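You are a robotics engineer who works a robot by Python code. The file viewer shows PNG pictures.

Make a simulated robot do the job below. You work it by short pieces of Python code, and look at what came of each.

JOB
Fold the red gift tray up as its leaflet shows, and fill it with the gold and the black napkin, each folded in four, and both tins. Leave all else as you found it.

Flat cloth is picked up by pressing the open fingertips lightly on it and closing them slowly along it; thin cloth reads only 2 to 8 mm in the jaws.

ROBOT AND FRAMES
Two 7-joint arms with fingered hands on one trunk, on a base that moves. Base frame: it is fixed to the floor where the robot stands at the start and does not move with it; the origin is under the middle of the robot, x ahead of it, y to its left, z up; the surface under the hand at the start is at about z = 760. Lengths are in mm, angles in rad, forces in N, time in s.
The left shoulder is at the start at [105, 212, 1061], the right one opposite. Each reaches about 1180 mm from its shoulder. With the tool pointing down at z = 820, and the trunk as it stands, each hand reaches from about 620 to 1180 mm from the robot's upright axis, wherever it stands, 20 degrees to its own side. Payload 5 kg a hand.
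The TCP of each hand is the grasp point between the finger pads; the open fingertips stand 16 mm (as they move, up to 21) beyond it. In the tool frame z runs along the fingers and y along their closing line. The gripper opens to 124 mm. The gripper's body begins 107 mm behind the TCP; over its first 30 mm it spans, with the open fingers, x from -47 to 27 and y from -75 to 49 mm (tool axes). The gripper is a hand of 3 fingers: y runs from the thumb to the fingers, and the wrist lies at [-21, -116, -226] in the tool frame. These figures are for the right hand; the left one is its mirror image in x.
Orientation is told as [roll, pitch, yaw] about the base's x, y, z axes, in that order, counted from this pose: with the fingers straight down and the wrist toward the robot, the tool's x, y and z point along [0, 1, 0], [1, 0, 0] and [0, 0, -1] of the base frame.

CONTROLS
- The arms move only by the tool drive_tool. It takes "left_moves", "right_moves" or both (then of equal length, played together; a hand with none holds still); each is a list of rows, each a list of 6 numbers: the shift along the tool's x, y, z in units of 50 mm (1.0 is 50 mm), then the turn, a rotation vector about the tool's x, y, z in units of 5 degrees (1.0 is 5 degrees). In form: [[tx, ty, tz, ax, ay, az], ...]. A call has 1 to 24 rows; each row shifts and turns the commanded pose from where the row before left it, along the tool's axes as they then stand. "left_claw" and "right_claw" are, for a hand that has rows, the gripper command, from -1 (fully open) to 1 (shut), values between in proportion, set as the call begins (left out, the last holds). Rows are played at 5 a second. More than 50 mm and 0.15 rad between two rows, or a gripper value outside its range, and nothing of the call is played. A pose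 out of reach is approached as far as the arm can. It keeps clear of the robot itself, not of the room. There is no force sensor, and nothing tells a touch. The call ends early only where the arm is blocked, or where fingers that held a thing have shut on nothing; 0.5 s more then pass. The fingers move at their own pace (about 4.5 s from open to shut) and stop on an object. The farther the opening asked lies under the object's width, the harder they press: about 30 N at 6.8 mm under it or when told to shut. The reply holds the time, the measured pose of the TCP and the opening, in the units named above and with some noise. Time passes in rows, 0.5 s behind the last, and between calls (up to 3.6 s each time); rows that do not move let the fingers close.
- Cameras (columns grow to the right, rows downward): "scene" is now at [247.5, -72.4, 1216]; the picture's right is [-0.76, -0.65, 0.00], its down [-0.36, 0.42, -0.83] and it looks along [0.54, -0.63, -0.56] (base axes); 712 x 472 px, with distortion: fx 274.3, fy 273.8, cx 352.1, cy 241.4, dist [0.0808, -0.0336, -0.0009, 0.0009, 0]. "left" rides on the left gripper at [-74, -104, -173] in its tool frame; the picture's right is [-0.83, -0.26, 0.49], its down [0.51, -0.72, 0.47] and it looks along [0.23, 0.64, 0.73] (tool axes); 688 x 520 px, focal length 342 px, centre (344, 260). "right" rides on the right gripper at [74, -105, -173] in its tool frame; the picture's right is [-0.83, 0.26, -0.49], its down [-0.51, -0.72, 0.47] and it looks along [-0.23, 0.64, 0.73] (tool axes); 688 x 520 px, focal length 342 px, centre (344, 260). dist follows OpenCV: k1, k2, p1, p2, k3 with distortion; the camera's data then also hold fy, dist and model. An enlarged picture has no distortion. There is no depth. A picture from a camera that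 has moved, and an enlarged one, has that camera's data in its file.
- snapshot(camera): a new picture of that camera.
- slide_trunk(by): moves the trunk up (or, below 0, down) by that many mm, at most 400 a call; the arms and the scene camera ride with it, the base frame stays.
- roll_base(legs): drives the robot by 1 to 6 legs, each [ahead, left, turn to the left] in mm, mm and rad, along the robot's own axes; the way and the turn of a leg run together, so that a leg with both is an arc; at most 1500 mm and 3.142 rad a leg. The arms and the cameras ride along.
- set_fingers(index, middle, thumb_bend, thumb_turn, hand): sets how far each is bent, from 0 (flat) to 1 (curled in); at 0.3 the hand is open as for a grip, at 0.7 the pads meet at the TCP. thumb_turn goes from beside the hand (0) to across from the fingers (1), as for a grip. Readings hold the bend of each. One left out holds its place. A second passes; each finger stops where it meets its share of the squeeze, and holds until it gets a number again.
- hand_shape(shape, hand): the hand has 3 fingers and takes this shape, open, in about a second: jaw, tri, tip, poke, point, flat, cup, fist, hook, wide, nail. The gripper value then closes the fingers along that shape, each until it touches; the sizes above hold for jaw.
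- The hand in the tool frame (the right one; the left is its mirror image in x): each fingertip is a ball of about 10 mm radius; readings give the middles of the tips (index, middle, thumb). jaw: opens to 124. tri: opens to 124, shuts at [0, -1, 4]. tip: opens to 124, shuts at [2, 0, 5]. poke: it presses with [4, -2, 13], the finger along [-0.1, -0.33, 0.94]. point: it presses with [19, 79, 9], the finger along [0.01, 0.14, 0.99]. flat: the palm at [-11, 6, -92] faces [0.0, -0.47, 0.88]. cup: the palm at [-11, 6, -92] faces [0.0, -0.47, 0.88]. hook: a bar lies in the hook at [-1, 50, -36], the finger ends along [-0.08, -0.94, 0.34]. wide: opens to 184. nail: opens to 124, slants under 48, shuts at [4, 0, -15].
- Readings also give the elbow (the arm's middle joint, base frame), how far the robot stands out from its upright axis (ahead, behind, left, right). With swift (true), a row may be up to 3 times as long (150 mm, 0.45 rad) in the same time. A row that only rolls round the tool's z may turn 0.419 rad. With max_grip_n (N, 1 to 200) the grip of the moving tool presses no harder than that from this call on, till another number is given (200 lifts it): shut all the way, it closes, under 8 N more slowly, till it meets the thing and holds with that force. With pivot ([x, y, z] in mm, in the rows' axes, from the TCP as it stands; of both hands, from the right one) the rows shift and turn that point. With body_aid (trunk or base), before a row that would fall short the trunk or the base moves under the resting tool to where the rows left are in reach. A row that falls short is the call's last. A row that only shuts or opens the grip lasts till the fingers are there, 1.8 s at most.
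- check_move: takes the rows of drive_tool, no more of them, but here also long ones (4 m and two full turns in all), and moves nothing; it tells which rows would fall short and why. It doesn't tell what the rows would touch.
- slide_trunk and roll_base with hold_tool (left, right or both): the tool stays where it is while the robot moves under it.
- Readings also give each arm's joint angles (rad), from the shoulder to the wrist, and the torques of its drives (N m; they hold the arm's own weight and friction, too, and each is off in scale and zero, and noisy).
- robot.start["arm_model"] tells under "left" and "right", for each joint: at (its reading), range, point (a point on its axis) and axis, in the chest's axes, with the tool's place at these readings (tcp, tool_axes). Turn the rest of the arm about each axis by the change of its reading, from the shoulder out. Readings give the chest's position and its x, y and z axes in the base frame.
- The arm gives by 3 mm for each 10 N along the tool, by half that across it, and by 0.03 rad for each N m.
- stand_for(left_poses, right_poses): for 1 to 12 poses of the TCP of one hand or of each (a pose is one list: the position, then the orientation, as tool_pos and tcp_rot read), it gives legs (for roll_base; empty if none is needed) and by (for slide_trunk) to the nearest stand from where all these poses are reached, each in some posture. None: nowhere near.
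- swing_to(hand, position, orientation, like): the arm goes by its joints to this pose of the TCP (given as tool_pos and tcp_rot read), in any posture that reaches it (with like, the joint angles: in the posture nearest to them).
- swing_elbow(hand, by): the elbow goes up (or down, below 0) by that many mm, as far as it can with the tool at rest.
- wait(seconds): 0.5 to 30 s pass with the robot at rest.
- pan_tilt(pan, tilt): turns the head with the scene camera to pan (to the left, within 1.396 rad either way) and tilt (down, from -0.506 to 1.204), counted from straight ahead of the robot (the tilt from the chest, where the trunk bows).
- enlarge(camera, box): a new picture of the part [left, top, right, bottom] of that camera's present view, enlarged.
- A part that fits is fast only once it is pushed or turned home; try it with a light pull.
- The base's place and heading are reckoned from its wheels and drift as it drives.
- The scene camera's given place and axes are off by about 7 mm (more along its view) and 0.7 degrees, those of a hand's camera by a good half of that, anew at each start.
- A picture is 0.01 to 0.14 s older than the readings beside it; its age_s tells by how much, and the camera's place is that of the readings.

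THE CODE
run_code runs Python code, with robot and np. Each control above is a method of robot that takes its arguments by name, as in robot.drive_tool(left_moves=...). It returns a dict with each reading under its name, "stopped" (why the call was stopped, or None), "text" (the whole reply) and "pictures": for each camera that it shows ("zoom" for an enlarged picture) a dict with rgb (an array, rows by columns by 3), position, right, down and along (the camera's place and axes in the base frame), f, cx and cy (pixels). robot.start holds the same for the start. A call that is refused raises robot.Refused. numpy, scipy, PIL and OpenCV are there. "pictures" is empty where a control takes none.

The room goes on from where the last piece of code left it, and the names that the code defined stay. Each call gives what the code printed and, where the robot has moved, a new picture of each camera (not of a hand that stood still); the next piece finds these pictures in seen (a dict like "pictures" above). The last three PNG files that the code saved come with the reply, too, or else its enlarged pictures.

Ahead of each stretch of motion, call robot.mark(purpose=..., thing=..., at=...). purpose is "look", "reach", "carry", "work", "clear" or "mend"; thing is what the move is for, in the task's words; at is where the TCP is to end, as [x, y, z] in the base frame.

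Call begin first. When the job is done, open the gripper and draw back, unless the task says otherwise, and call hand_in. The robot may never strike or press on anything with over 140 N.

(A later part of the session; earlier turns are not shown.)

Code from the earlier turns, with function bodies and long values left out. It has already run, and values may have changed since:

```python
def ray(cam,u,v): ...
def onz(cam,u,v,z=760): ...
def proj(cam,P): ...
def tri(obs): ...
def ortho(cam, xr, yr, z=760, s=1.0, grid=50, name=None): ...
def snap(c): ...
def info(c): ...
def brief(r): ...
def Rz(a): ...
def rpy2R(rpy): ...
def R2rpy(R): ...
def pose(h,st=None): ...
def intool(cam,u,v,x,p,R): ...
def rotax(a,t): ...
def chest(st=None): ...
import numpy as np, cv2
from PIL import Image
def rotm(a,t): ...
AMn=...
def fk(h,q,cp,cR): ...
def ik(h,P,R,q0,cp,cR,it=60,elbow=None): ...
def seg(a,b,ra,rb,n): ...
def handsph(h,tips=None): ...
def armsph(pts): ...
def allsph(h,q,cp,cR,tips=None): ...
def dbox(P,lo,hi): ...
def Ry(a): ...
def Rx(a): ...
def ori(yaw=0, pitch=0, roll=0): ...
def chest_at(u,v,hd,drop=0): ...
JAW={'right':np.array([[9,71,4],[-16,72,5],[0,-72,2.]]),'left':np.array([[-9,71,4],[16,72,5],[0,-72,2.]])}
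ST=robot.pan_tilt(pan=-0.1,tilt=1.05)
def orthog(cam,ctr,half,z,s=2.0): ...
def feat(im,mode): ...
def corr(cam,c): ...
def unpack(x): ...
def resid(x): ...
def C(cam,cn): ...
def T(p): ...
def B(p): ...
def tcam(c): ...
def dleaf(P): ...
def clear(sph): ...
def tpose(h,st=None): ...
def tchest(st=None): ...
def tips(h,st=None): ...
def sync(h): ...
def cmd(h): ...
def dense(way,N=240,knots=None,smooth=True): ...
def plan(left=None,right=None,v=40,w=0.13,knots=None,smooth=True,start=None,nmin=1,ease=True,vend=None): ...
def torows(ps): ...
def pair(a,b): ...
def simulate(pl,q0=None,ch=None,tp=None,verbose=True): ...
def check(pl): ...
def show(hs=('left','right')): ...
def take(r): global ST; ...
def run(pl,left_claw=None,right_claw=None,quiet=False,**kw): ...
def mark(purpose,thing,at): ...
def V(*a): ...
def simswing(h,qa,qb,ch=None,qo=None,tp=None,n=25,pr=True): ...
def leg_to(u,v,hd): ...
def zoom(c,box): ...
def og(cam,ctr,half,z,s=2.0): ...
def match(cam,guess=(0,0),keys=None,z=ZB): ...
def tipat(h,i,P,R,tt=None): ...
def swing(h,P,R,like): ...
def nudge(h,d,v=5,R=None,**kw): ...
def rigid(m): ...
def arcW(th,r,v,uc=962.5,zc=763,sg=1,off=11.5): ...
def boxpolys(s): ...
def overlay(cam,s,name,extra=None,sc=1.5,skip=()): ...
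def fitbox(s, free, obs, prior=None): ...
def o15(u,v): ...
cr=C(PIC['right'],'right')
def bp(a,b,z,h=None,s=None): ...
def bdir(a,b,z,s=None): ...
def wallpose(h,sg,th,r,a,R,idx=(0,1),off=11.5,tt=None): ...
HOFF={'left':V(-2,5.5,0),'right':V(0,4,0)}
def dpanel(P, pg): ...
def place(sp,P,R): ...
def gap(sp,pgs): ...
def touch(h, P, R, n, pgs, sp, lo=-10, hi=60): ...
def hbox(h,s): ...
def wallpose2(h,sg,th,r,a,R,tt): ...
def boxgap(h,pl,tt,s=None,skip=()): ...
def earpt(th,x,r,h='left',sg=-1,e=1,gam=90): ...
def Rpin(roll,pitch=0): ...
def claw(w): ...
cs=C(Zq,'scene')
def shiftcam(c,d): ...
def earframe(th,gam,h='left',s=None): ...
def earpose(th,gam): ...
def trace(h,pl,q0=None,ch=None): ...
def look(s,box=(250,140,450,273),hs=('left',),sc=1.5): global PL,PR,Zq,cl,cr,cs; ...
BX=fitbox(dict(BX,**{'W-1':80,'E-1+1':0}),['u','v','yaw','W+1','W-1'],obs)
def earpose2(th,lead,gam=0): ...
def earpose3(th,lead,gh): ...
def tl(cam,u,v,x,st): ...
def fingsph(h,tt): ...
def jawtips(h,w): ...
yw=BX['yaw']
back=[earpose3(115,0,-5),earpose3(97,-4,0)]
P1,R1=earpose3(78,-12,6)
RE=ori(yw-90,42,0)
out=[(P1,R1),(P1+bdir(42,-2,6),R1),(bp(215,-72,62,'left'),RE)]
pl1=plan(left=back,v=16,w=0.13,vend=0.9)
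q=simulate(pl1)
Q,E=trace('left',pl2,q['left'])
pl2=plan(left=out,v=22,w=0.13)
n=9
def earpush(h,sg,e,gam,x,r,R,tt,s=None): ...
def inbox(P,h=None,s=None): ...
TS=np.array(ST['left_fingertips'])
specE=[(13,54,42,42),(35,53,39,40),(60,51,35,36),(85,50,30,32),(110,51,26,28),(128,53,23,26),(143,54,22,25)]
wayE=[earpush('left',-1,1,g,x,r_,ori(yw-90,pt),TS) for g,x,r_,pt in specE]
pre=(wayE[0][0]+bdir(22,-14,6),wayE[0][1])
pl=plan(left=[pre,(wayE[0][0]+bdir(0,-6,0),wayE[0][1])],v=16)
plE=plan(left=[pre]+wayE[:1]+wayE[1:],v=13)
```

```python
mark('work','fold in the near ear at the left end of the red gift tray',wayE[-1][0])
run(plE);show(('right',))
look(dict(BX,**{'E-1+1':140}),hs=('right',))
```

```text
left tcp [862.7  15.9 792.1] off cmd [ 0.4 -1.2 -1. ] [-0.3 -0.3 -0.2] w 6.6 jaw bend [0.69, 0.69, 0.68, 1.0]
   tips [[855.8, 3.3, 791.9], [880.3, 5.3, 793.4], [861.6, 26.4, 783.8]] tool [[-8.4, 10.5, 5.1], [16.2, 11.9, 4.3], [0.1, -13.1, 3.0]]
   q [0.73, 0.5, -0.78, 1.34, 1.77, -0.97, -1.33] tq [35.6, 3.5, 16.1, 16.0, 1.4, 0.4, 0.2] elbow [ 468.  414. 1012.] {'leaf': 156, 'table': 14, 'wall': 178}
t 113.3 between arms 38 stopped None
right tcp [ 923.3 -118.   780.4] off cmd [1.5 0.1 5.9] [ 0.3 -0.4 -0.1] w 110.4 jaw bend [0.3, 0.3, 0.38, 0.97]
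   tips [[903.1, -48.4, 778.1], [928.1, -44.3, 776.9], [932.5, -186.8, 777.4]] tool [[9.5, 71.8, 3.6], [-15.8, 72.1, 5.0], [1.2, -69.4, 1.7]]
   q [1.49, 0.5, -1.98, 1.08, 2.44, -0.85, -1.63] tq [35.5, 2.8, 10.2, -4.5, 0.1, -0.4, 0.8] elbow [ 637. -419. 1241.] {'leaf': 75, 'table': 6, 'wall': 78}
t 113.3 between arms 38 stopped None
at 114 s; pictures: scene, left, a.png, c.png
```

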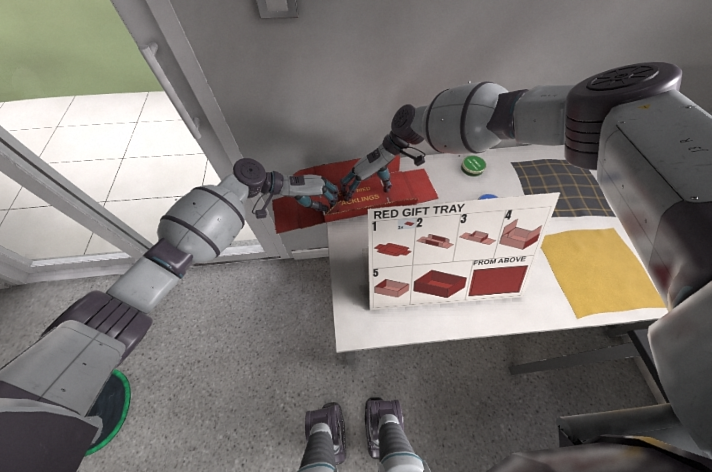

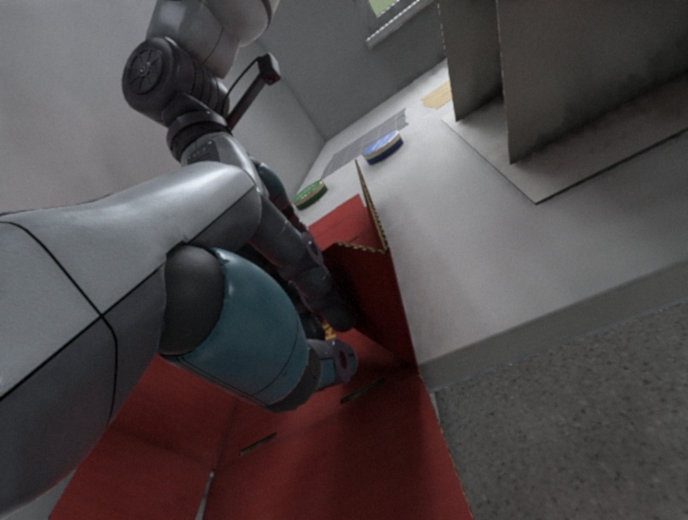

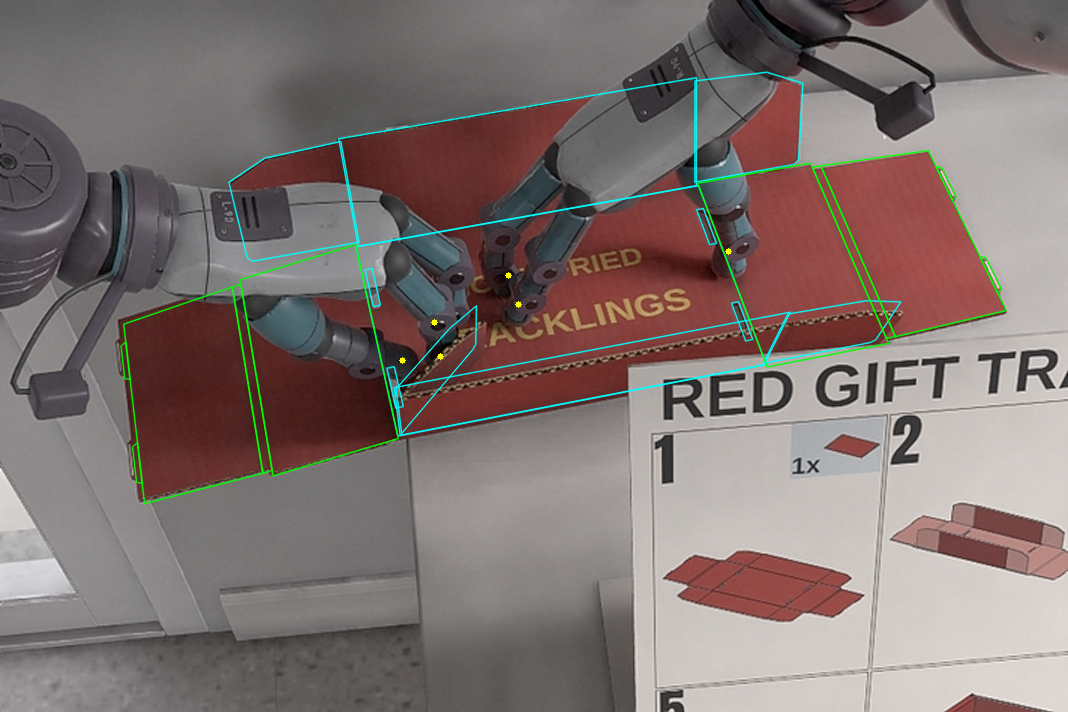

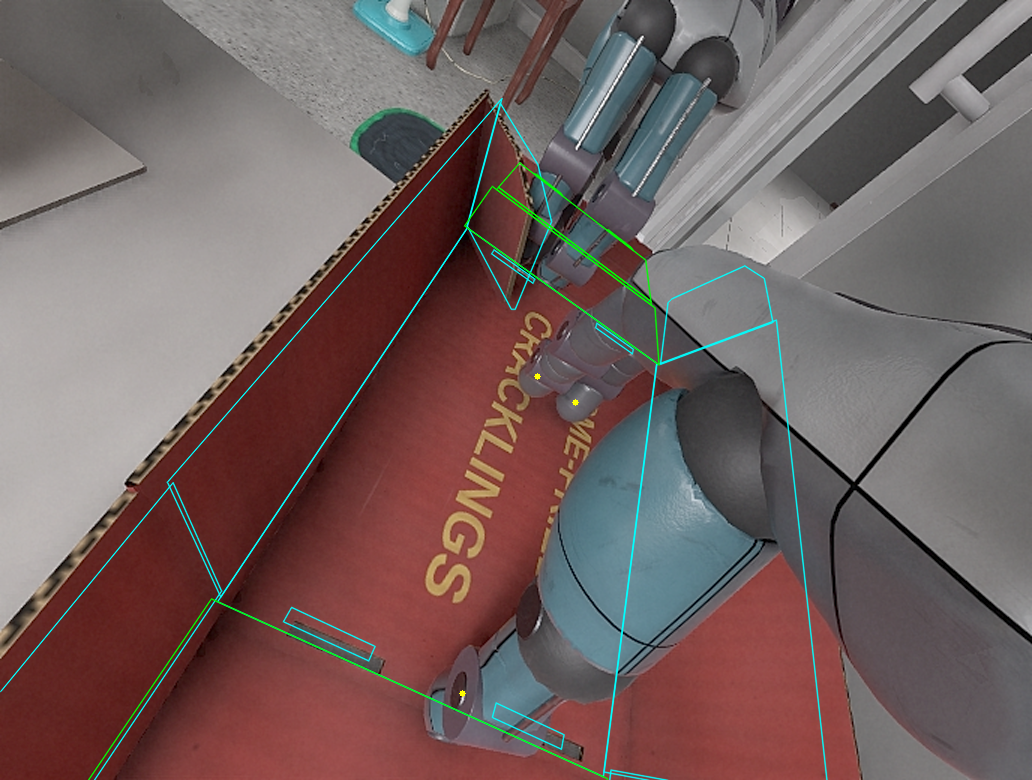

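```python
s70=dict(BX,**{'W-1':69})
w2=[earpush('left',-1,1,g,x,r_,ori(yw-90,pt),TS,s70) for g,x,r_,pt in [(152,54,22,24),(163,54,22,22)]]
for P_,R_ in w2:
    pg=hbox('left',dict(s70,**{'E-1+1':160}));sp=place(np.vstack(fingsph('left',TS)),P_,R_)
    print(inbox(P_,'left').round(),round(gap(sp,[pg['floor']])),round(gap(sp,[pg['W-1']])))
run(plan(left=w2,v=9))
PR=snap('right');overlay(shiftcam(C(PR,'right'),HOFF['right']),dict(s70,**{'E-1+1':160}),'d.png')
# far ear
specF=[(0,54,42,44),(25,53,39,42),(55,51,35,37),(85,50,30,32),(110,51,26,28),(130,53,23,26),(147,54,22,24),(163,54,22,22)]
wayF=[earpush('left',1,1,g,x,r_,ori(yw-90,pt),TS,dict(BX,**{'W+1':73 if g<120 else (70 if g<140 else 66)})) for g,x,r_,pt in specF]
for P_,R_ in wayF: print(inbox(P_,'left').round())
R4=ori(yw-90,40)
trans=[(bp(100,-30,32,'left'),ori(yw-90,26)),(bp(140,-18,38,'left'),ori(yw-90,32)),(bp(190,30,42,'left'),R4),(bp(222,85,42,'left'),wayF[0][1]),(wayF[0][0]+bdir(16,16,3),wayF[0][1]),(wayF[0][0]+bdir(0,7,0),wayF[0][1])]
plT=plan(left=trans,v=26);q=simulate(plT);print(boxgap('left',plT,TS,dict(BX,**{'E-1+1':88}),skip=('E-1+1',)))
plF=plan(left=wayF,start={'left':trans[-1]},v=14);simulate(plF,q)
```

```text
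[ 88. -47.  35.] 15 21
[ 81. -53.  32.] 14 14
left tcp [ 8.483e+02 -2.000e-01  7.936e+02] off cmd [-0.4 -1.  -0.8] [-0.3 -0.2 -0. ] w 5.2 jaw bend [0.68, 0.69, 0.68, 1.0]
   tips [[842.3, -14.5, 792.8], [865.9, -10.7, 794.2], [847.1, 10.7, 785.9]] tool [[-7.7, 12.2, 5.8], [16.2, 11.9, 4.3], [0.1, -13.1, 3.0]]
   q [0.74, 0.52, -0.83, 1.41, 1.68, -0.93, -1.22] tq [35.6, 4.5, 16.6, 16.4, 1.2, 0.6, 0.2] elbow [ 468.  418. 1014.] {'leaf': 136, 'table': 16, 'wall': 193}
t 116.9 between arms 33 stopped None
[179. 116.  25.]
[183.  83.  32.]
[169.  53.  38.]
[142.  35.  39.]
[124.  29.  38.]
[107.  31.  37.]
[92. 39. 37.]
[81. 48. 34.]
sim left 13 rows {'leaf': 136, 'table': 15, 'wall': -30, 'err': 324, 'dq': 5} q [ 1.09  0.23 -0.57  0.23  2.09 -1.49 -2.02] elbow [ 609.  293. 1101.]
between arms 33
[13.0, 13.0, 14.0, 21.0, 27.0, 31.0, 19.0, 9.0, 8.0, 8.0, 10.0, 14.0, 7.0]
sim left 15 rows {'leaf': 225, 'table': 17, 'wall': 32, 'err': 73, 'dq': 3} q [ 0.9   0.38 -0.81  1.05  1.76 -1.05 -1.39] elbow [ 539.  359. 1043.]
between arms 27
at 117 s; pictures: scene, left, d.png
```

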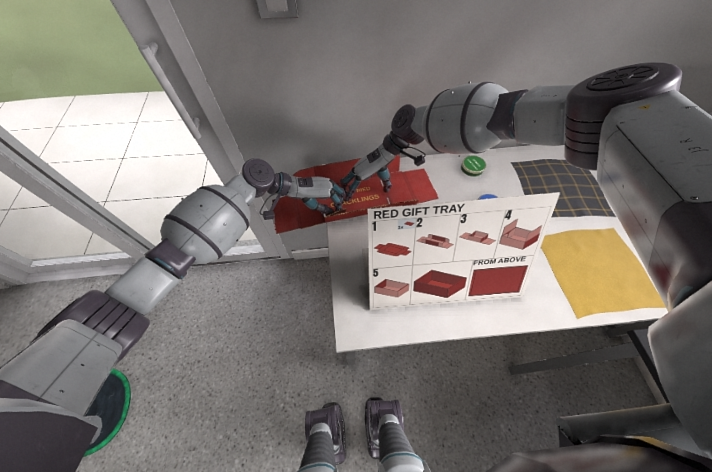

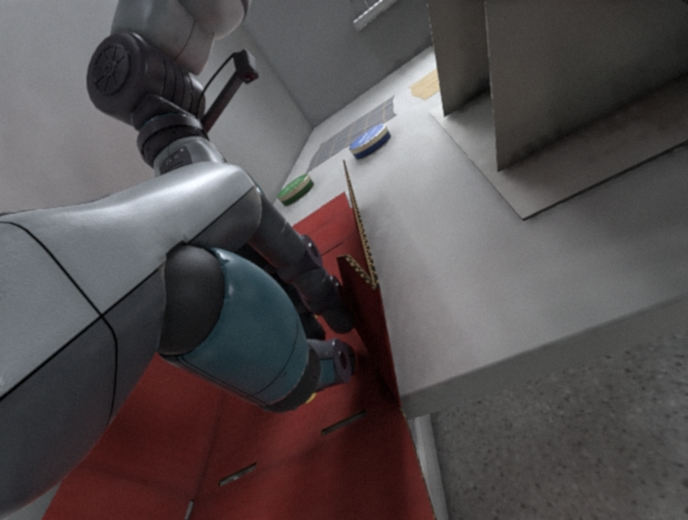

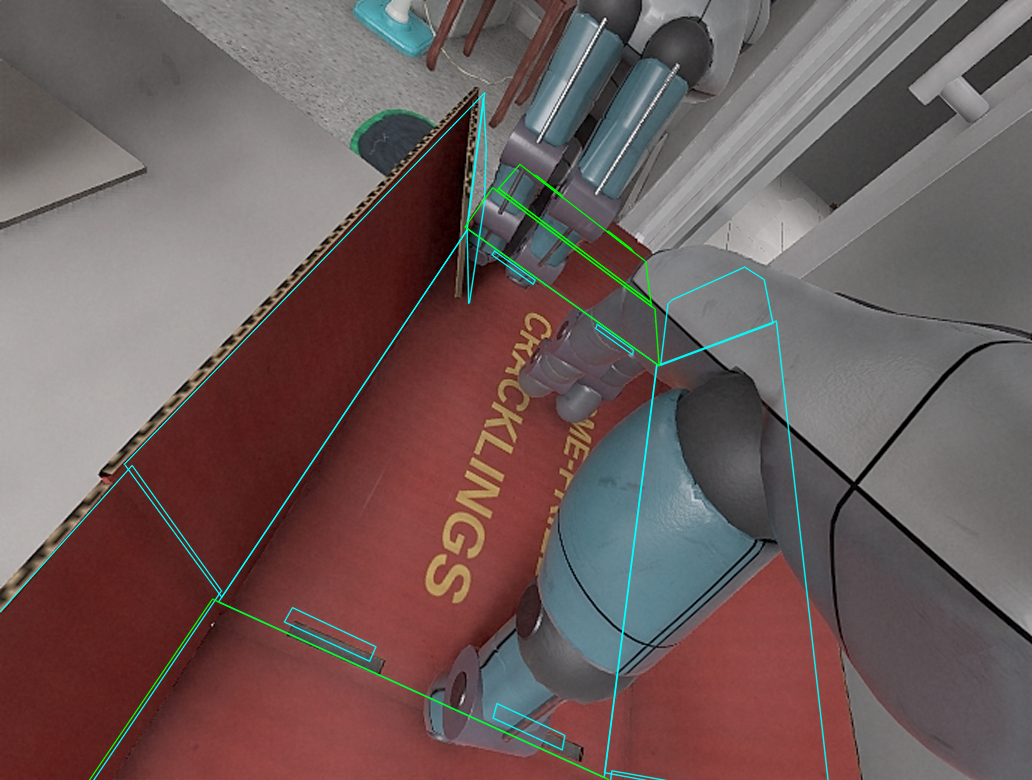

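```python
specF=[(0,54,42,22),(25,53,39,24),(55,51,35,27),(85,50,30,28),(110,51,26,27),(130,53,23,26),(147,54,22,24),(163,54,22,22)]
wayF=[earpush('left',1,1,g,x,r_,ori(yw-90+(6 if g<30 else 0),pt),TS,dict(BX,**{'W+1':73 if g<120 else (70 if g<140 else 66)})) for g,x,r_,pt in specF]
for P_,R_ in wayF: print(inbox(P_,'left').round())
R4=ori(yw-86,24)
trans=[(bp(100,-30,33,'left'),ori(yw-90,24)),(bp(140,-16,38,'left'),ori(yw-90,24)),(bp(198,30,42,'left'),R4),(bp(224,90,42,'left'),wayF[0][1]),(wayF[0][0]+bdir(22,14,3),wayF[0][1]),(wayF[0][0]+bdir(0,6,0),wayF[0][1])]
plT=plan(left=trans,v=26);q=simulate(plT);print(boxgap('left',plT,TS,dict(BX,**{'E-1+1':88}),skip=('E-1+1',)))
plF=plan(left=wayF,start={'left':trans[-1]},v=14);simulate(plF,q)
print(boxgap('left',plF,TS,dict(BX,**{'E-1+1':88}),skip=('E+1+1',)))
```

```text
[180. 117.  29.]
[187.  88.  34.]
[170.  53.  40.]
[142.  35.  40.]
[124.  29.  38.]
[107.  31.  37.]
[92. 39. 37.]
[81. 48. 34.]
sim left 13 rows {'leaf': 136, 'table': 16, 'wall': 45, 'err': 0, 'dq': 1} q [ 0.98  0.38 -0.73  0.78  1.82 -1.12 -1.55] elbow [ 565.  362. 1072.]
between arms 33
[14.0, 14.0, 16.0, 23.0, 29.0, 34.0, 20.0, 11.0, 10.0, 10.0, 10.0, 12.0, 6.0]
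sim left 15 rows {'leaf': 225, 'table': 17, 'wall': 49, 'err': 0, 'dq': 1} q [ 0.9   0.38 -0.8   1.05  1.75 -1.05 -1.39] elbow [ 538.  358. 1042.]
between arms 27
[37.0, 32.0, 29.0, 29.0, 30.0, 31.0, 30.0, 28.0, 26.0, 21.0, 19.0, 18.0, 18.0, 15.0, 11.0]
at 117 s; pictures: none, as the robot has not moved
```

```python
mark('reach','far ear at the left end of the red gift tray',trans[-1][0]);run(plT)
look(dict(BX,**{'E-1+1':88}),hs=())
Image.open('a.png').save('a0.png')
mark('work','fold in the far ear at the left end of the red gift tray',wayF[-1][0]);run(plF);show(('right',))
look(dict(BX,**{'E-1+1':88,'E+1+1':160,'W+1':66}),hs=('right',))
```

```text
left tcp [1012.4  119.2  790.3] off cmd [ 0.6 -1.1 -0.2] [-0.1 -0.1  0.2] w 7.2 jaw bend [0.69, 0.69, 0.68, 1.0]
   tips [[1007.4, 105.3, 791.7], [1031.1, 110.6, 790.8], [1010.0, 130.0, 782.6]] tool [[-8.1, 12.0, 3.4], [16.2, 11.9, 4.3], [0.1, -13.1, 3.0]]
   q [0.98, 0.38, -0.74, 0.77, 1.83, -1.12, -1.55] tq [45.7, 3.9, 13.5, 14.8, 1.4, 0.0, 0.2] elbow [ 566.  362. 1072.] {'leaf': 336, 'table': 75, 'wall': 49}
t 120.0 between arms 148 stopped None
left tcp [949.5  12.6 794.7] off cmd [ 0.5 -0.6 -1.1] [-0.1 -0.1 -0.1] w 6.0 jaw bend [0.69, 0.69, 0.68, 1.0]
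   tips [[942.6, 0.1, 793.8], [967.0, 1.5, 794.6], [948.3, 23.6, 787.0]] tool [[-8.4, 10.4, 5.2], [16.0, 12.1, 5.1], [0.1, -13.1, 3.0]]
   q [0.9, 0.37, -0.8, 1.04, 1.75, -1.06, -1.4] tq [44.1, 2.0, 15.1, 15.7, 1.0, 0.6, 0.1] elbow [ 540.  356. 1041.] {'leaf': 235, 'table': 16, 'wall': 90}
t 124.2 between arms 29 stopped None
right tcp [ 922.  -118.8  780.3] off cmd [ 0.2 -0.6  5.8] [ 0.2 -0.3 -0.3] w 109.6 jaw bend [0.3, 0.3, 0.38, 0.97]
   tips [[902.2, -49.1, 777.8], [927.5, -45.3, 777.5], [931.5, -187.0, 777.7]] tool [[9.5, 71.8, 3.6], [-16.1, 71.9, 4.0], [0.6, -68.9, 1.5]]
   q [1.49, 0.5, -1.98, 1.08, 2.44, -0.84, -1.62] tq [37.0, 2.1, 11.9, -4.3, 0.5, 0.5, 0.5] elbow [ 636. -419. 1242.] {'leaf': 75, 'table': 7, 'wall': 78}
t 124.2 between arms 29 stopped None
at 125 s; pictures: scene, left, a0.png, a.png, c.png
```

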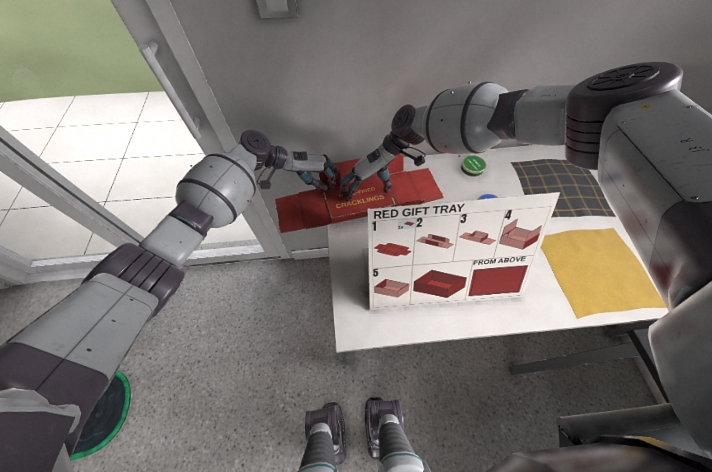

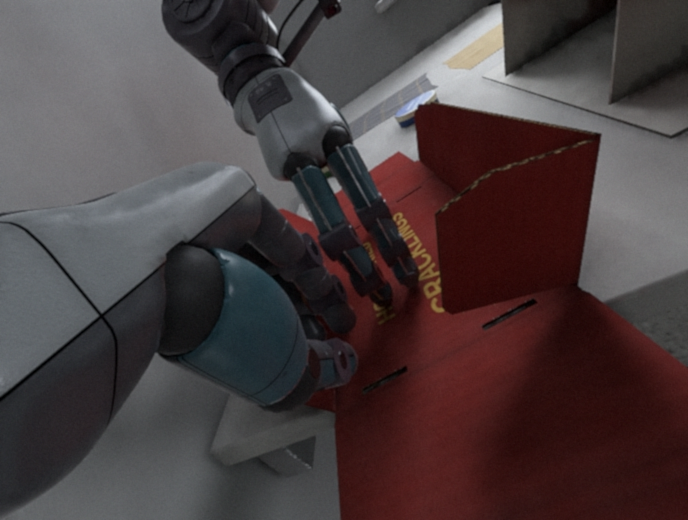

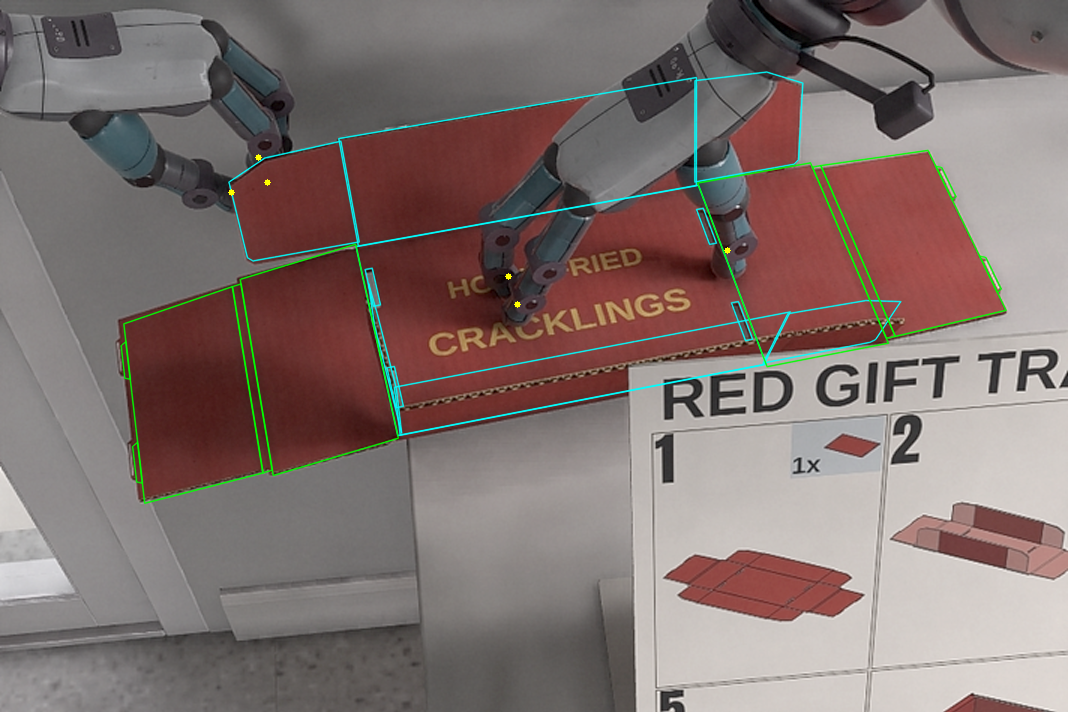

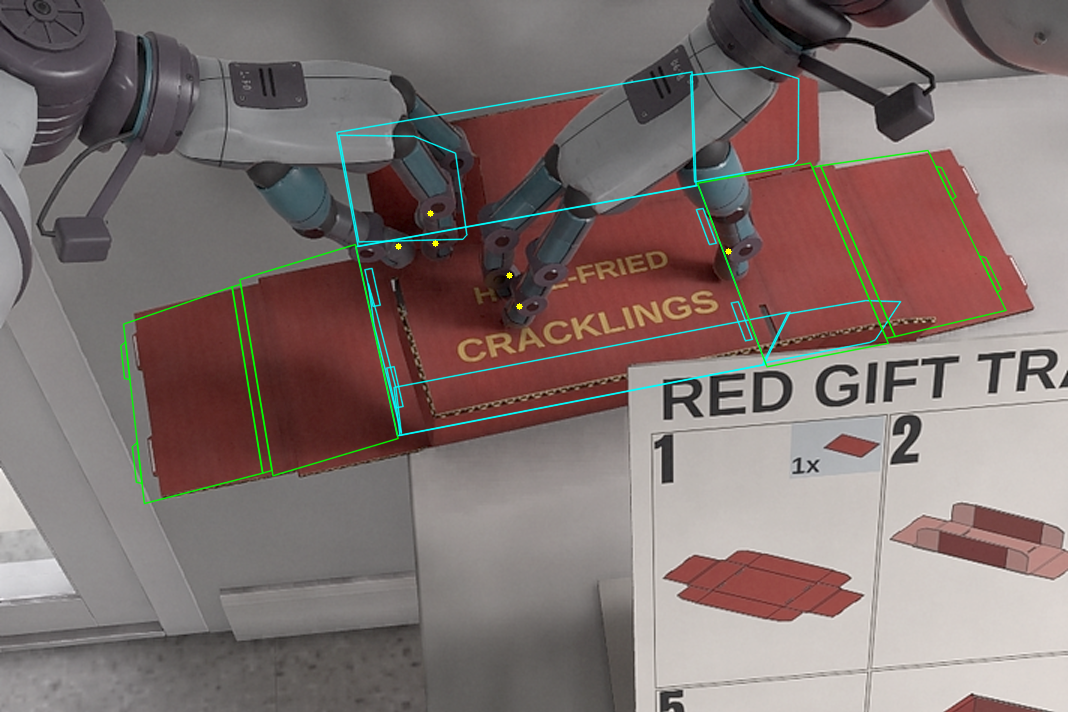

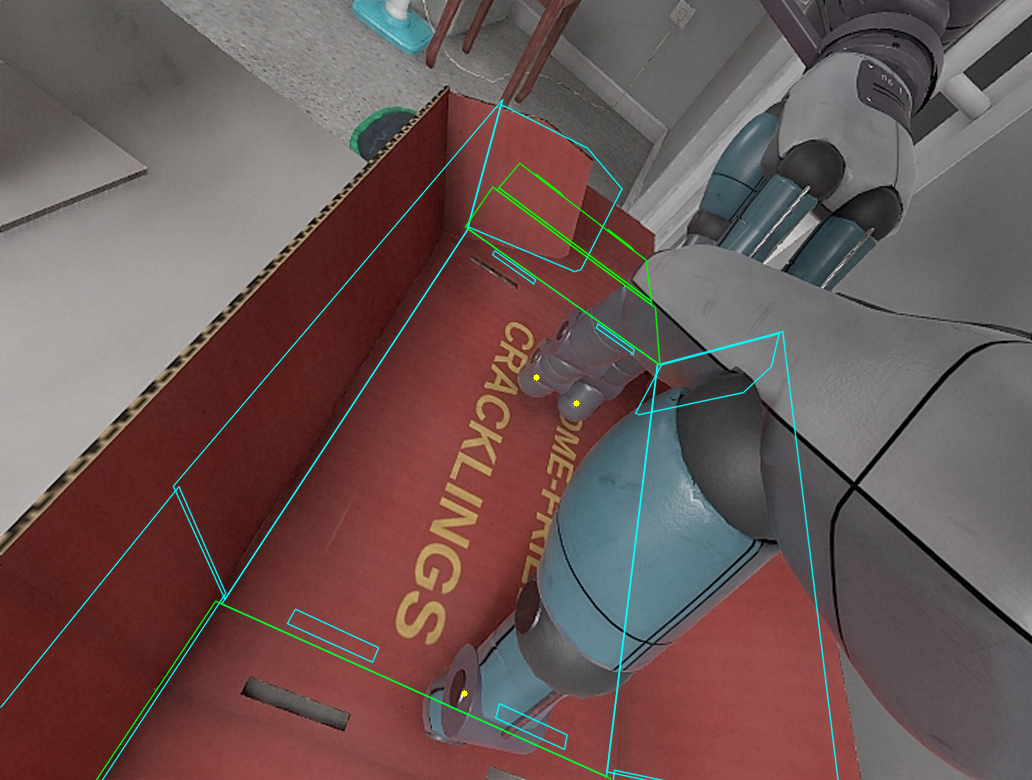

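```python
PL=snap('left');cl=shiftcam(C(PL,'left'),HOFF['left'])
obs=[(cs,'I+1',1,o15(163,496)),(cs,'I+1',2,o15(135,314)),(cs,'I-1',2,o15(949,150)),(cs,'I-1',1,o15(1032,308)),(cs,'O+1',1,o15(300,476)),(cs,'O+1',0,o15(430,446)),(cs,'W-1',2,o15(436,416)),(cs,'E-1-1',3,o15(933,318)),(cs,'E-1+1',2,o15(395,285)),(cs,'W+1',(1,2),o15(560,105)),
 (cr,'slot-1-1',2,o15(242,697)),(cr,'slot-1-1',1,o15(345,731)),(cr,'W-1',2,o15(448,90)),(cr,'E-1+1',3,o15(592,160)),(cl,'E-1+1',3,(437,213)),(cl,'E-1+1',1,(452,314)),(cl,'W-1',2,(600,137))]
BX=fitbox(dict(BX,**{'E-1+1':88}),['u','v','yaw','W+1','W-1','E-1+1','O+1'],obs)
overlay(cs,dict(BX,**{'E+1+1':150}),'a.png');overlay(cl,dict(BX,**{'E+1+1':150}),'b.png',tips('left')-HOFF['left'])
print([inbox(t,'left').round(1) for t in tips('left')],[inbox(t,'right').round(1) for t in tips('right')])
z=zoom('scene',[305,160,365,200])
```

```text
{'u': 913.5, 'v': -95.2, 'yaw': 7.6, 'W+1': 74.5, 'W-1': 64.1, 'E-1+1': 83.3, 'O+1': -5.1} res [2.1, -1.6, 4.5, -0.8, 1.1, -3.1, 0.0, -2.3, 0.1, -3.7, -1.0, -5.3, -1.4, -1.3, 1.6, -0.7, -1.3, 20.9, 0.0, 2.5, -5.9, -1.1, -4.5, 2.1, 3.3, 3.0, -1.5, -1.0, -6.8, -6.0, -4.8, -1.7, -4.3]
[array([85.9, 43.3, 31.8]), array([84. , 67.7, 32.6]), array([108.3,  52.1,  25. ])] [array([43.2, -5.6, 15.8]), array([43.7, 19.9, 15.5]), array([-97.4,   5.2,  15.7])]
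at 128 s; pictures: a.png, b.png
```

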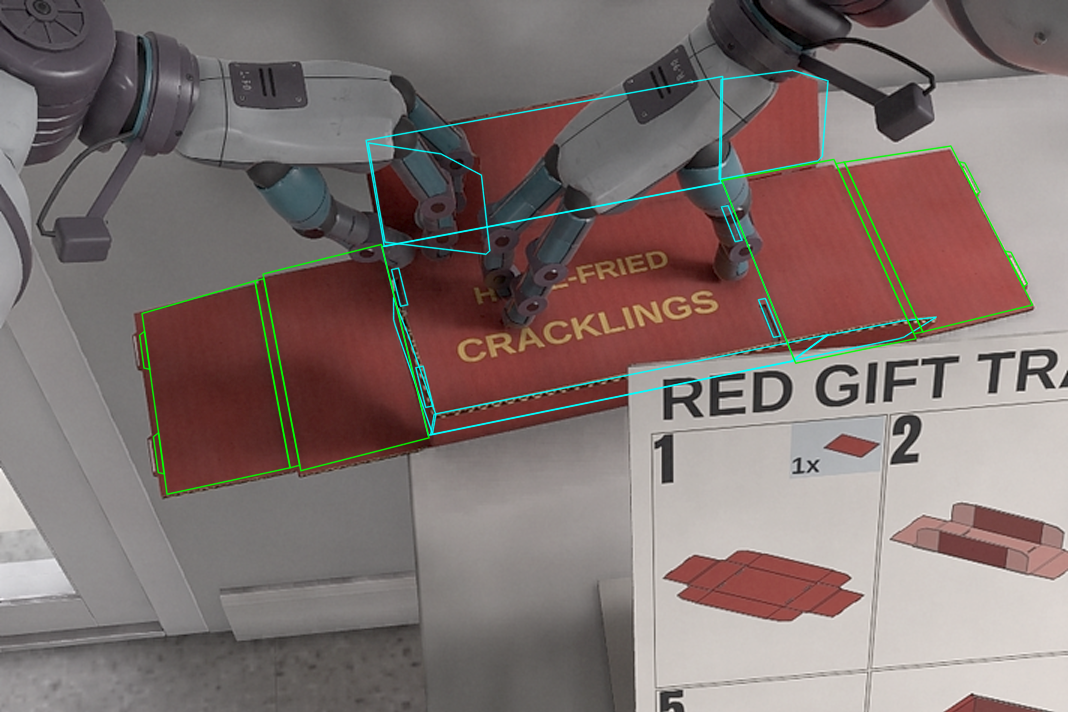

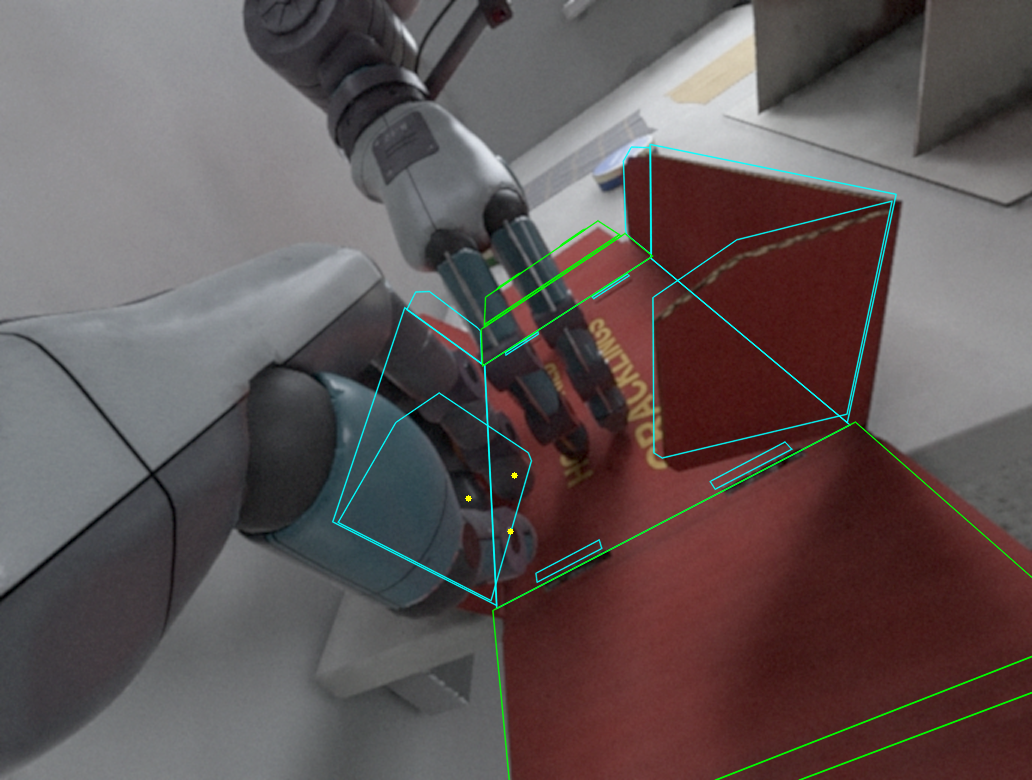

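```python
obs2=obs[:8]+obs[9:14]
BX=fitbox(dict(BX,**{'E-1+1':88}),['u','v','yaw','W+1','W-1','E-1+1','O+1'],obs2);yw=BX['yaw'];BX['E+1+1']=86
pr,Rr=cmd('right')
RW=ori(yw,0)
gW=bp(-15,0,140,'right')
wayR=[(pr+V(0,0,60),Rr),(V(925,-118,900),ori(yw+60,-3)),(gW+V(0,0,15),ori(yw+20,-2)),(gW,RW)]
plR=plan(right=wayR,v=30);q=simulate(plR);Q,E=trace('right',plR);print(Q[::2,4:].round(2).tolist(),E[::3].round().tolist())
WT=np.array([[10,106,-20],[-16,107,-19],[0,-103,-20.]])
plD=plan(right=[(bp(-15,0,42,'right'),RW)],start={'right':wayR[-1]},v=20);simulate(plD,q,tp={'right':WT})
```

```text
{'u': 910.7, 'v': -95.6, 'yaw': 8.2, 'W+1': 71.4, 'W-1': 65.3, 'E-1+1': 86.8, 'O+1': -2.4} res [1.5, -0.5, 1.9, -0.6, 0.1, -3.3, 0.7, -2.8, 1.1, -1.5, 0.8, -2.0, 0.4, 0.2, 2.8, -1.8, -0.0, 0.1, -5.6, -2.9, -4.7, -0.7, 1.1, -0.1, -0.0]
sim right 16 rows {'leaf': 75, 'table': 7, 'wall': 77, 'err': 586, 'dq': 4} q [ 2.37  0.06 -2.55  2.05  2.84  0.57 -0.22] elbow [ 626. -227. 1619.]
between arms 23
[[2.43, -0.85, -1.6], [2.41, -0.81, -1.48], [2.36, -0.61, -1.15], [2.31, -0.39, -0.8], [2.29, -0.12, -0.41], [2.69, 0.14, -0.39], [2.84, 0.35, -0.39], [2.84, 0.53, -0.25]] [[636.0, -422.0, 1250.0], [632.0, -456.0, 1317.0], [635.0, -452.0, 1399.0], [649.0, -362.0, 1521.0], [633.0, -280.0, 1598.0], [626.0, -227.0, 1619.0]]
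sim right 7 rows {'leaf': 78, 'table': 188, 'wall': 124, 'err': 585, 'dq': 1} q [ 2.07  0.17 -2.55  1.85  2.84  0.66 -0.53] elbow [ 677. -283. 1489.]
between arms 10
at 128 s; pictures: none, as the robot has not moved
```

```python
def postures(h,P,R,ch=None,n=16,tp=None,pr=True):
    ch=ch or tchest();cp,cR=ch;m=AMn[h];S=cp+cR@m['pt'][1];s=1 if h=='right' else -1
    W=P+R@V(-21.3*s,-115.7,-225.5);d=W-S;L=np.linalg.norm(d);d/=L
    up=V(0,0,1)-d*d[2];up/=np.linalg.norm(up);side=np.cross(d,up)*s
    out=[];rad=np.sqrt(max(465**2-L*L/4,100))
    for ang in np.linspace(0,150,n):
        E=(S+W)/2+rad*(up*np.cos(np.radians(ang))+side*np.sin(np.radians(ang)))
        for w0 in ([0,-0.8,0],[1.5,-0.8,0],[2.4,-0.8,-1.5],[0,0.8,1.5],[-1.5,0.8,2.5],[2,0.8,-2],[-1.5,-0.8,2],[1.5,-0.8,2]):
            q0=np.r_[[1.0+0.8*np.cos(np.radians(ang)),0.6,-1.2-1.0*np.cos(np.radians(ang)),1.4],w0]
            q,e1,e2,pts=ik(h,P,R,q0,cp,cR,it=45,elbow=E)
            if e1<1 and e2<0.01 and np.linalg.norm(pts[3]-E)<70 and not any(np.abs(q-o[1]).max()<0.12 for o in out):
                out.append((ang,q,pts[3],clear(np.vstack(allsph(h,q,cp,cR,tp)))))
    if pr:
        for ang,q,E,c in out: print(round(ang),q.round(2),E.round(),{k:round(v) for k,v in c.items()})
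    return out
po=postures('right',bp(-15,0,42,'right'),RW,n=11,tp=WT)
```

```text
45 [ 1.84  0.4  -2.51  1.65  0.49 -0.62  1.98] [ 668. -384. 1377.] {'leaf': 63, 'table': 52, 'wall': 68}
60 [ 1.7   0.53 -2.26  1.65  0.54 -0.72  1.7 ] [ 642. -437. 1321.] {'leaf': 61, 'table': 52, 'wall': 68}
75 [ 1.51  0.63 -1.97  1.65  0.54 -0.82  1.45] [ 609. -473. 1256.] {'leaf': 35, 'table': 52, 'wall': 68}
90 [ 1.28  0.67 -1.65  1.65  0.52 -0.92  1.23] [ 570. -488. 1185.] {'leaf': -1, 'table': 52, 'wall': 68}
105 [ 1.05  0.66 -1.32  1.65  0.47 -1.02  1.02] [ 529. -483. 1115.] {'leaf': -36, 'table': 52, 'wall': 68}
120 [ 0.84  0.58 -1.01  1.65  0.4  -1.1   0.81] [ 488. -457. 1050.] {'leaf': -65, 'table': 52, 'wall': 68}
135 [ 0.68  0.47 -0.75  1.65  0.32 -1.17  0.6 ] [ 450. -411.  994.] {'leaf': -68, 'table': 52, 'wall': 68}
150 [ 0.56  0.32 -0.52  1.65  0.22 -1.22  0.4 ] [ 417. -350.  950.] {'leaf': -78, 'table': 52, 'wall': 68}
at 128 s; pictures: none, as the robot has not moved
```

```python
for pt,zz in [(-22,880),(-30,880),(-15,870)]:
    gW=bp(-15,0,112,'right')
    wayR=[(pr+V(0,0,55),ori(yw+90,pt*0.3)),(V(925,-118,zz),ori(yw+62,pt)),(V(918,-112,zz),ori(yw+25,pt)),(gW,RW)]
    plR=plan(right=wayR,v=30);q=simulate(plR);Q,E=trace('right',plR);print(Q[::2,4:].round(2).tolist(),E[::3].round().tolist())
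    print(boxgap('right',plR,JAW['right']))
    plD=plan(right=[(bp(-15,0,42,'right'),RW)],start={'right':wayR[-1]},v=20);simulate(plD,q,tp={'right':WT})
```

```text
sim right 17 rows {'leaf': 75, 'table': 7, 'wall': 78, 'err': 2, 'dq': 4} q [ 1.87  0.53 -2.34  1.75  0.63 -0.72  1.71] elbow [ 644. -438. 1391.]
between arms 26
[[2.41, -0.83, -1.57], [2.31, -0.75, -1.28], [2.24, -0.65, -0.9], [2.22, -0.58, -0.56], [2.16, -0.5, -0.22], [1.97, -0.49, 0.21], [1.48, -0.43, 0.86], [0.85, -0.58, 1.51], [0.63, -0.72, 1.71]] [[640.0, -419.0, 1257.0], [658.0, -408.0, 1356.0], [674.0, -354.0, 1424.0], [674.0, -345.0, 1443.0], [666.0, -366.0, 1451.0], [647.0, -430.0, 1402.0]]
[2.0, 20.0, 42.0, 50.0, 46.0, 41.0, 35.0, 30.0, 27.0, 24.0, 23.0, 23.0, 23.0, 24.0, 26.0, 29.0, 32.0]
sim right 5 rows {'leaf': 63, 'table': 52, 'wall': 68, 'err': 0, 'dq': 0} q [ 1.74  0.5  -2.33  1.65  0.53 -0.69  1.77] elbow [ 650. -425. 1336.]
between arms 74
sim right 19 rows {'leaf': 75, 'table': 7, 'wall': 78, 'err': 1, 'dq': 4} q [ 1.88  0.52 -2.37  1.75  0.63 -0.71  1.74] elbow [ 646. -433. 1397.]
between arms 27
[[2.4, -0.83, -1.56], [2.29, -0.76, -1.27], [2.22, -0.7, -0.91], [2.2, -0.7, -0.6], [2.22, -0.67, -0.35], [2.15, -0.66, -0.05], [2.03, -0.61, 0.28], [1.5, -0.47, 0.9], [0.87, -0.58, 1.54], [0.63, -0.71, 1.74]] [[641.0, -417.0, 1258.0], [664.0, -394.0, 1358.0], [682.0, -326.0, 1420.0], [684.0, -312.0, 1433.0], [680.0, -326.0, 1440.0], [664.0, -375.0, 1449.0], [646.0, -433.0, 1397.0]]
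[2.0, 18.0, 38.0, 50.0, 47.0, 43.0, 38.0, 33.0, 30.0, 27.0, 25.0, 24.0, 24.0, 23.0, 23.0, 24.0, 26.0, 29.0, 32.0]
sim right 5 rows {'leaf': 63, 'table': 52, 'wall': 68, 'err': 0, 'dq': 0} q [ 1.75  0.49 -2.35  1.65  0.52 -0.68  1.79] elbow [ 652. -421. 1341.]
between arms 74
sim right 17 rows {'leaf': 75, 'table': 7, 'wall': 78, 'err': 7, 'dq': 4} q [ 1.84  0.55 -2.3   1.75  0.64 -0.74  1.67] elbow [ 640. -446. 1380.]
between arms 26
[[2.42, -0.84, -1.58], [2.34, -0.77, -1.36], [2.28, -0.62, -1.0], [2.24, -0.49, -0.65], [2.18, -0.36, -0.29], [1.8, -0.35, 0.31], [1.26, -0.38, 1.03], [0.79, -0.61, 1.5], [0.64, -0.74, 1.67]] [[639.0, -419.0, 1254.0], [650.0, -425.0, 1337.0], [665.0, -387.0, 1407.0], [668.0, -369.0, 1438.0], [663.0, -381.0, 1442.0], [642.0, -442.0, 1387.0]]
[2.0, 19.0, 41.0, 50.0, 45.0, 39.0, 33.0, 28.0, 24.0, 22.0, 20.0, 19.0, 20.0, 21.0, 24.0, 28.0, 31.0]
sim right 5 rows {'leaf': 63, 'table': 52, 'wall': 68, 'err': 0, 'dq': 0} q [ 1.71  0.52 -2.29  1.65  0.53 -0.71  1.72] elbow [ 645. -433. 1327.]
between arms 74
at 128 s; pictures: none, as the robot has not moved
```

```python
pL,RL=cmd('left')
outL=[(bp(98,36,35,'left'),ori(yw-90,23)),(bp(135,24,40,'left'),ori(yw-90,25)),(bp(185,15,46,'left'),ori(yw-90,28))]
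plL=plan(left=outL,v=22,vend=0.8);print(boxgap('left',plL,TS,BX,skip=('E+1+1',)))
RA=ori(yw-90,38)
wait_L=(bp(352,0,-5,'left'),RA)
gW=bp(-15,0,112,'right');pt=-22
wayR=[(pr+V(0,0,55),ori(yw+90,pt*0.3)),(V(925,-118,880),ori(yw+62,pt)),(V(918,-112,880),ori(yw+25,pt)),(gW,RW)]
pl=plan(left=[(bp(265,5,62,'left'),ori(yw-90,30)),(bp(345,0,40,'left'),ori(yw-90,35)),wait_L],right=wayR,v=30,start={'left':outL[-1],'right':cmd('right')})
q=simulate(plL);simulate(pl,q,tp={'left':jawtips('left',60)});print(boxgap('left',pl,jawtips('left',40)),boxgap('left',pl,jawtips('left',110)))
```

```text
[8.0, 16.0, 18.0, 18.0, 23.0, 28.0]
sim left 6 rows {'leaf': 211, 'table': 16, 'wall': 90, 'err': 0, 'dq': 1} q [ 0.75  0.54 -0.69  1.23  1.88 -1.08 -1.45] elbow [ 470.  432. 1026.]
between arms 26
sim left 17 rows {'leaf': 219, 'table': 58, 'wall': 150, 'err': 0, 'dq': 1} q [ 0.66  0.6  -0.52  0.95  2.13 -1.36 -1.84] elbow [ 433.  463. 1022.]
sim right 17 rows {'leaf': 75, 'table': 7, 'wall': 78, 'err': 2, 'dq': 4} q [ 1.87  0.53 -2.34  1.75  0.63 -0.72  1.71] elbow [ 644. -438. 1391.]
between arms 92
[22.0, 24.0, 28.0, 32.0, 36.0, 38.0, 39.0, 42.0, 47.0, 54.0, 62.0, 62.0, 60.0, 54.0, 46.0, 41.0, 39.0] [-3.0, 2.0, 12.0, 17.0, 20.0, 26.0, 35.0, 45.0, 57.0, 70.0, 78.0, 73.0, 69.0, 60.0, 48.0, 38.0, 32.0]
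at 128 s; pictures: none, as the robot has not moved
```

```python
mark('clear','ears at the left end of the red gift tray',wait_L[0]);run(plL,quiet=True)
mark('reach','both long walls of the red gift tray',gW);run(pl,left_claw=claw(104))
take(robot.hand_shape(shape='wide',hand='right'));show(('right',))
look(BX,hs=('left','right'))
```

```text
left tcp [858.9 256.2 754.8] off cmd [ 0.9 -1.1 -2.2] [-0.   0.1  0. ] w 102.2 jaw bend [0.37, 0.37, 0.37, 0.98]
   tips [[856.6, 204.0, 789.0], [882.1, 207.9, 788.5], [852.2, 303.6, 713.3]] tool [[-9.8, 61.5, 4.7], [16.0, 61.1, 4.9], [0.2, -63.2, 3.3]]
   q [0.66, 0.6, -0.51, 0.94, 2.13, -1.36, -1.84] tq [34.1, 15.2, 13.9, 14.8, 1.4, -0.3, 0.3] elbow [ 434.  461. 1021.] {'leaf': 304, 'table': 170, 'wall': 191}
right tcp [ 912.3 -106.1  873.6] off cmd [-0.5  0.3 -0.4] [-0. -0. -0.] w 115.6 jaw bend [0.3, 0.3, 0.34, 0.97]
   tips [[982.0, -86.5, 870.0], [984.8, -111.0, 868.8], [841.0, -115.9, 872.5]] tool [[9.5, 71.8, 3.6], [-15.2, 71.0, 4.8], [0.5, -72.0, 1.1]]
   q [1.66, 0.65, -2.04, 1.75, 0.64, -0.85, 1.46] tq [39.4, 1.4, 18.3, -3.0, -0.6, 0.1, 0.8] elbow [ 616. -483. 1316.] {'leaf': 82, 'table': 97, 'wall': 105}
t 134.1 between arms 273 stopped None
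right tcp [ 912.4 -106.   873.7] off cmd [-0.5  0.5 -0.3] [-0. -0. -0.] w 175.6 wide bend [0.15, 0.17, 0.0, 1.0]
   tips [[1009.0, -83.0, 890.7], [1013.5, -107.0, 890.4], [811.2, -120.1, 892.3]] tool [[9.0, 98.9, -17.0], [-15.4, 99.9, -16.7], [0.5, -102.2, -18.6]]
   q [1.66, 0.65, -2.04, 1.75, 0.64, -0.85, 1.46] tq [37.9, 2.1, 18.3, -2.8, -0.7, -0.0, 0.9] elbow [ 616. -483. 1316.] {'leaf': 82, 'table': 118, 'wall': 76}
t 135.0 between arms 273 stopped None
at 135 s; pictures: scene, right, left, a.png, b.png, c.png
```

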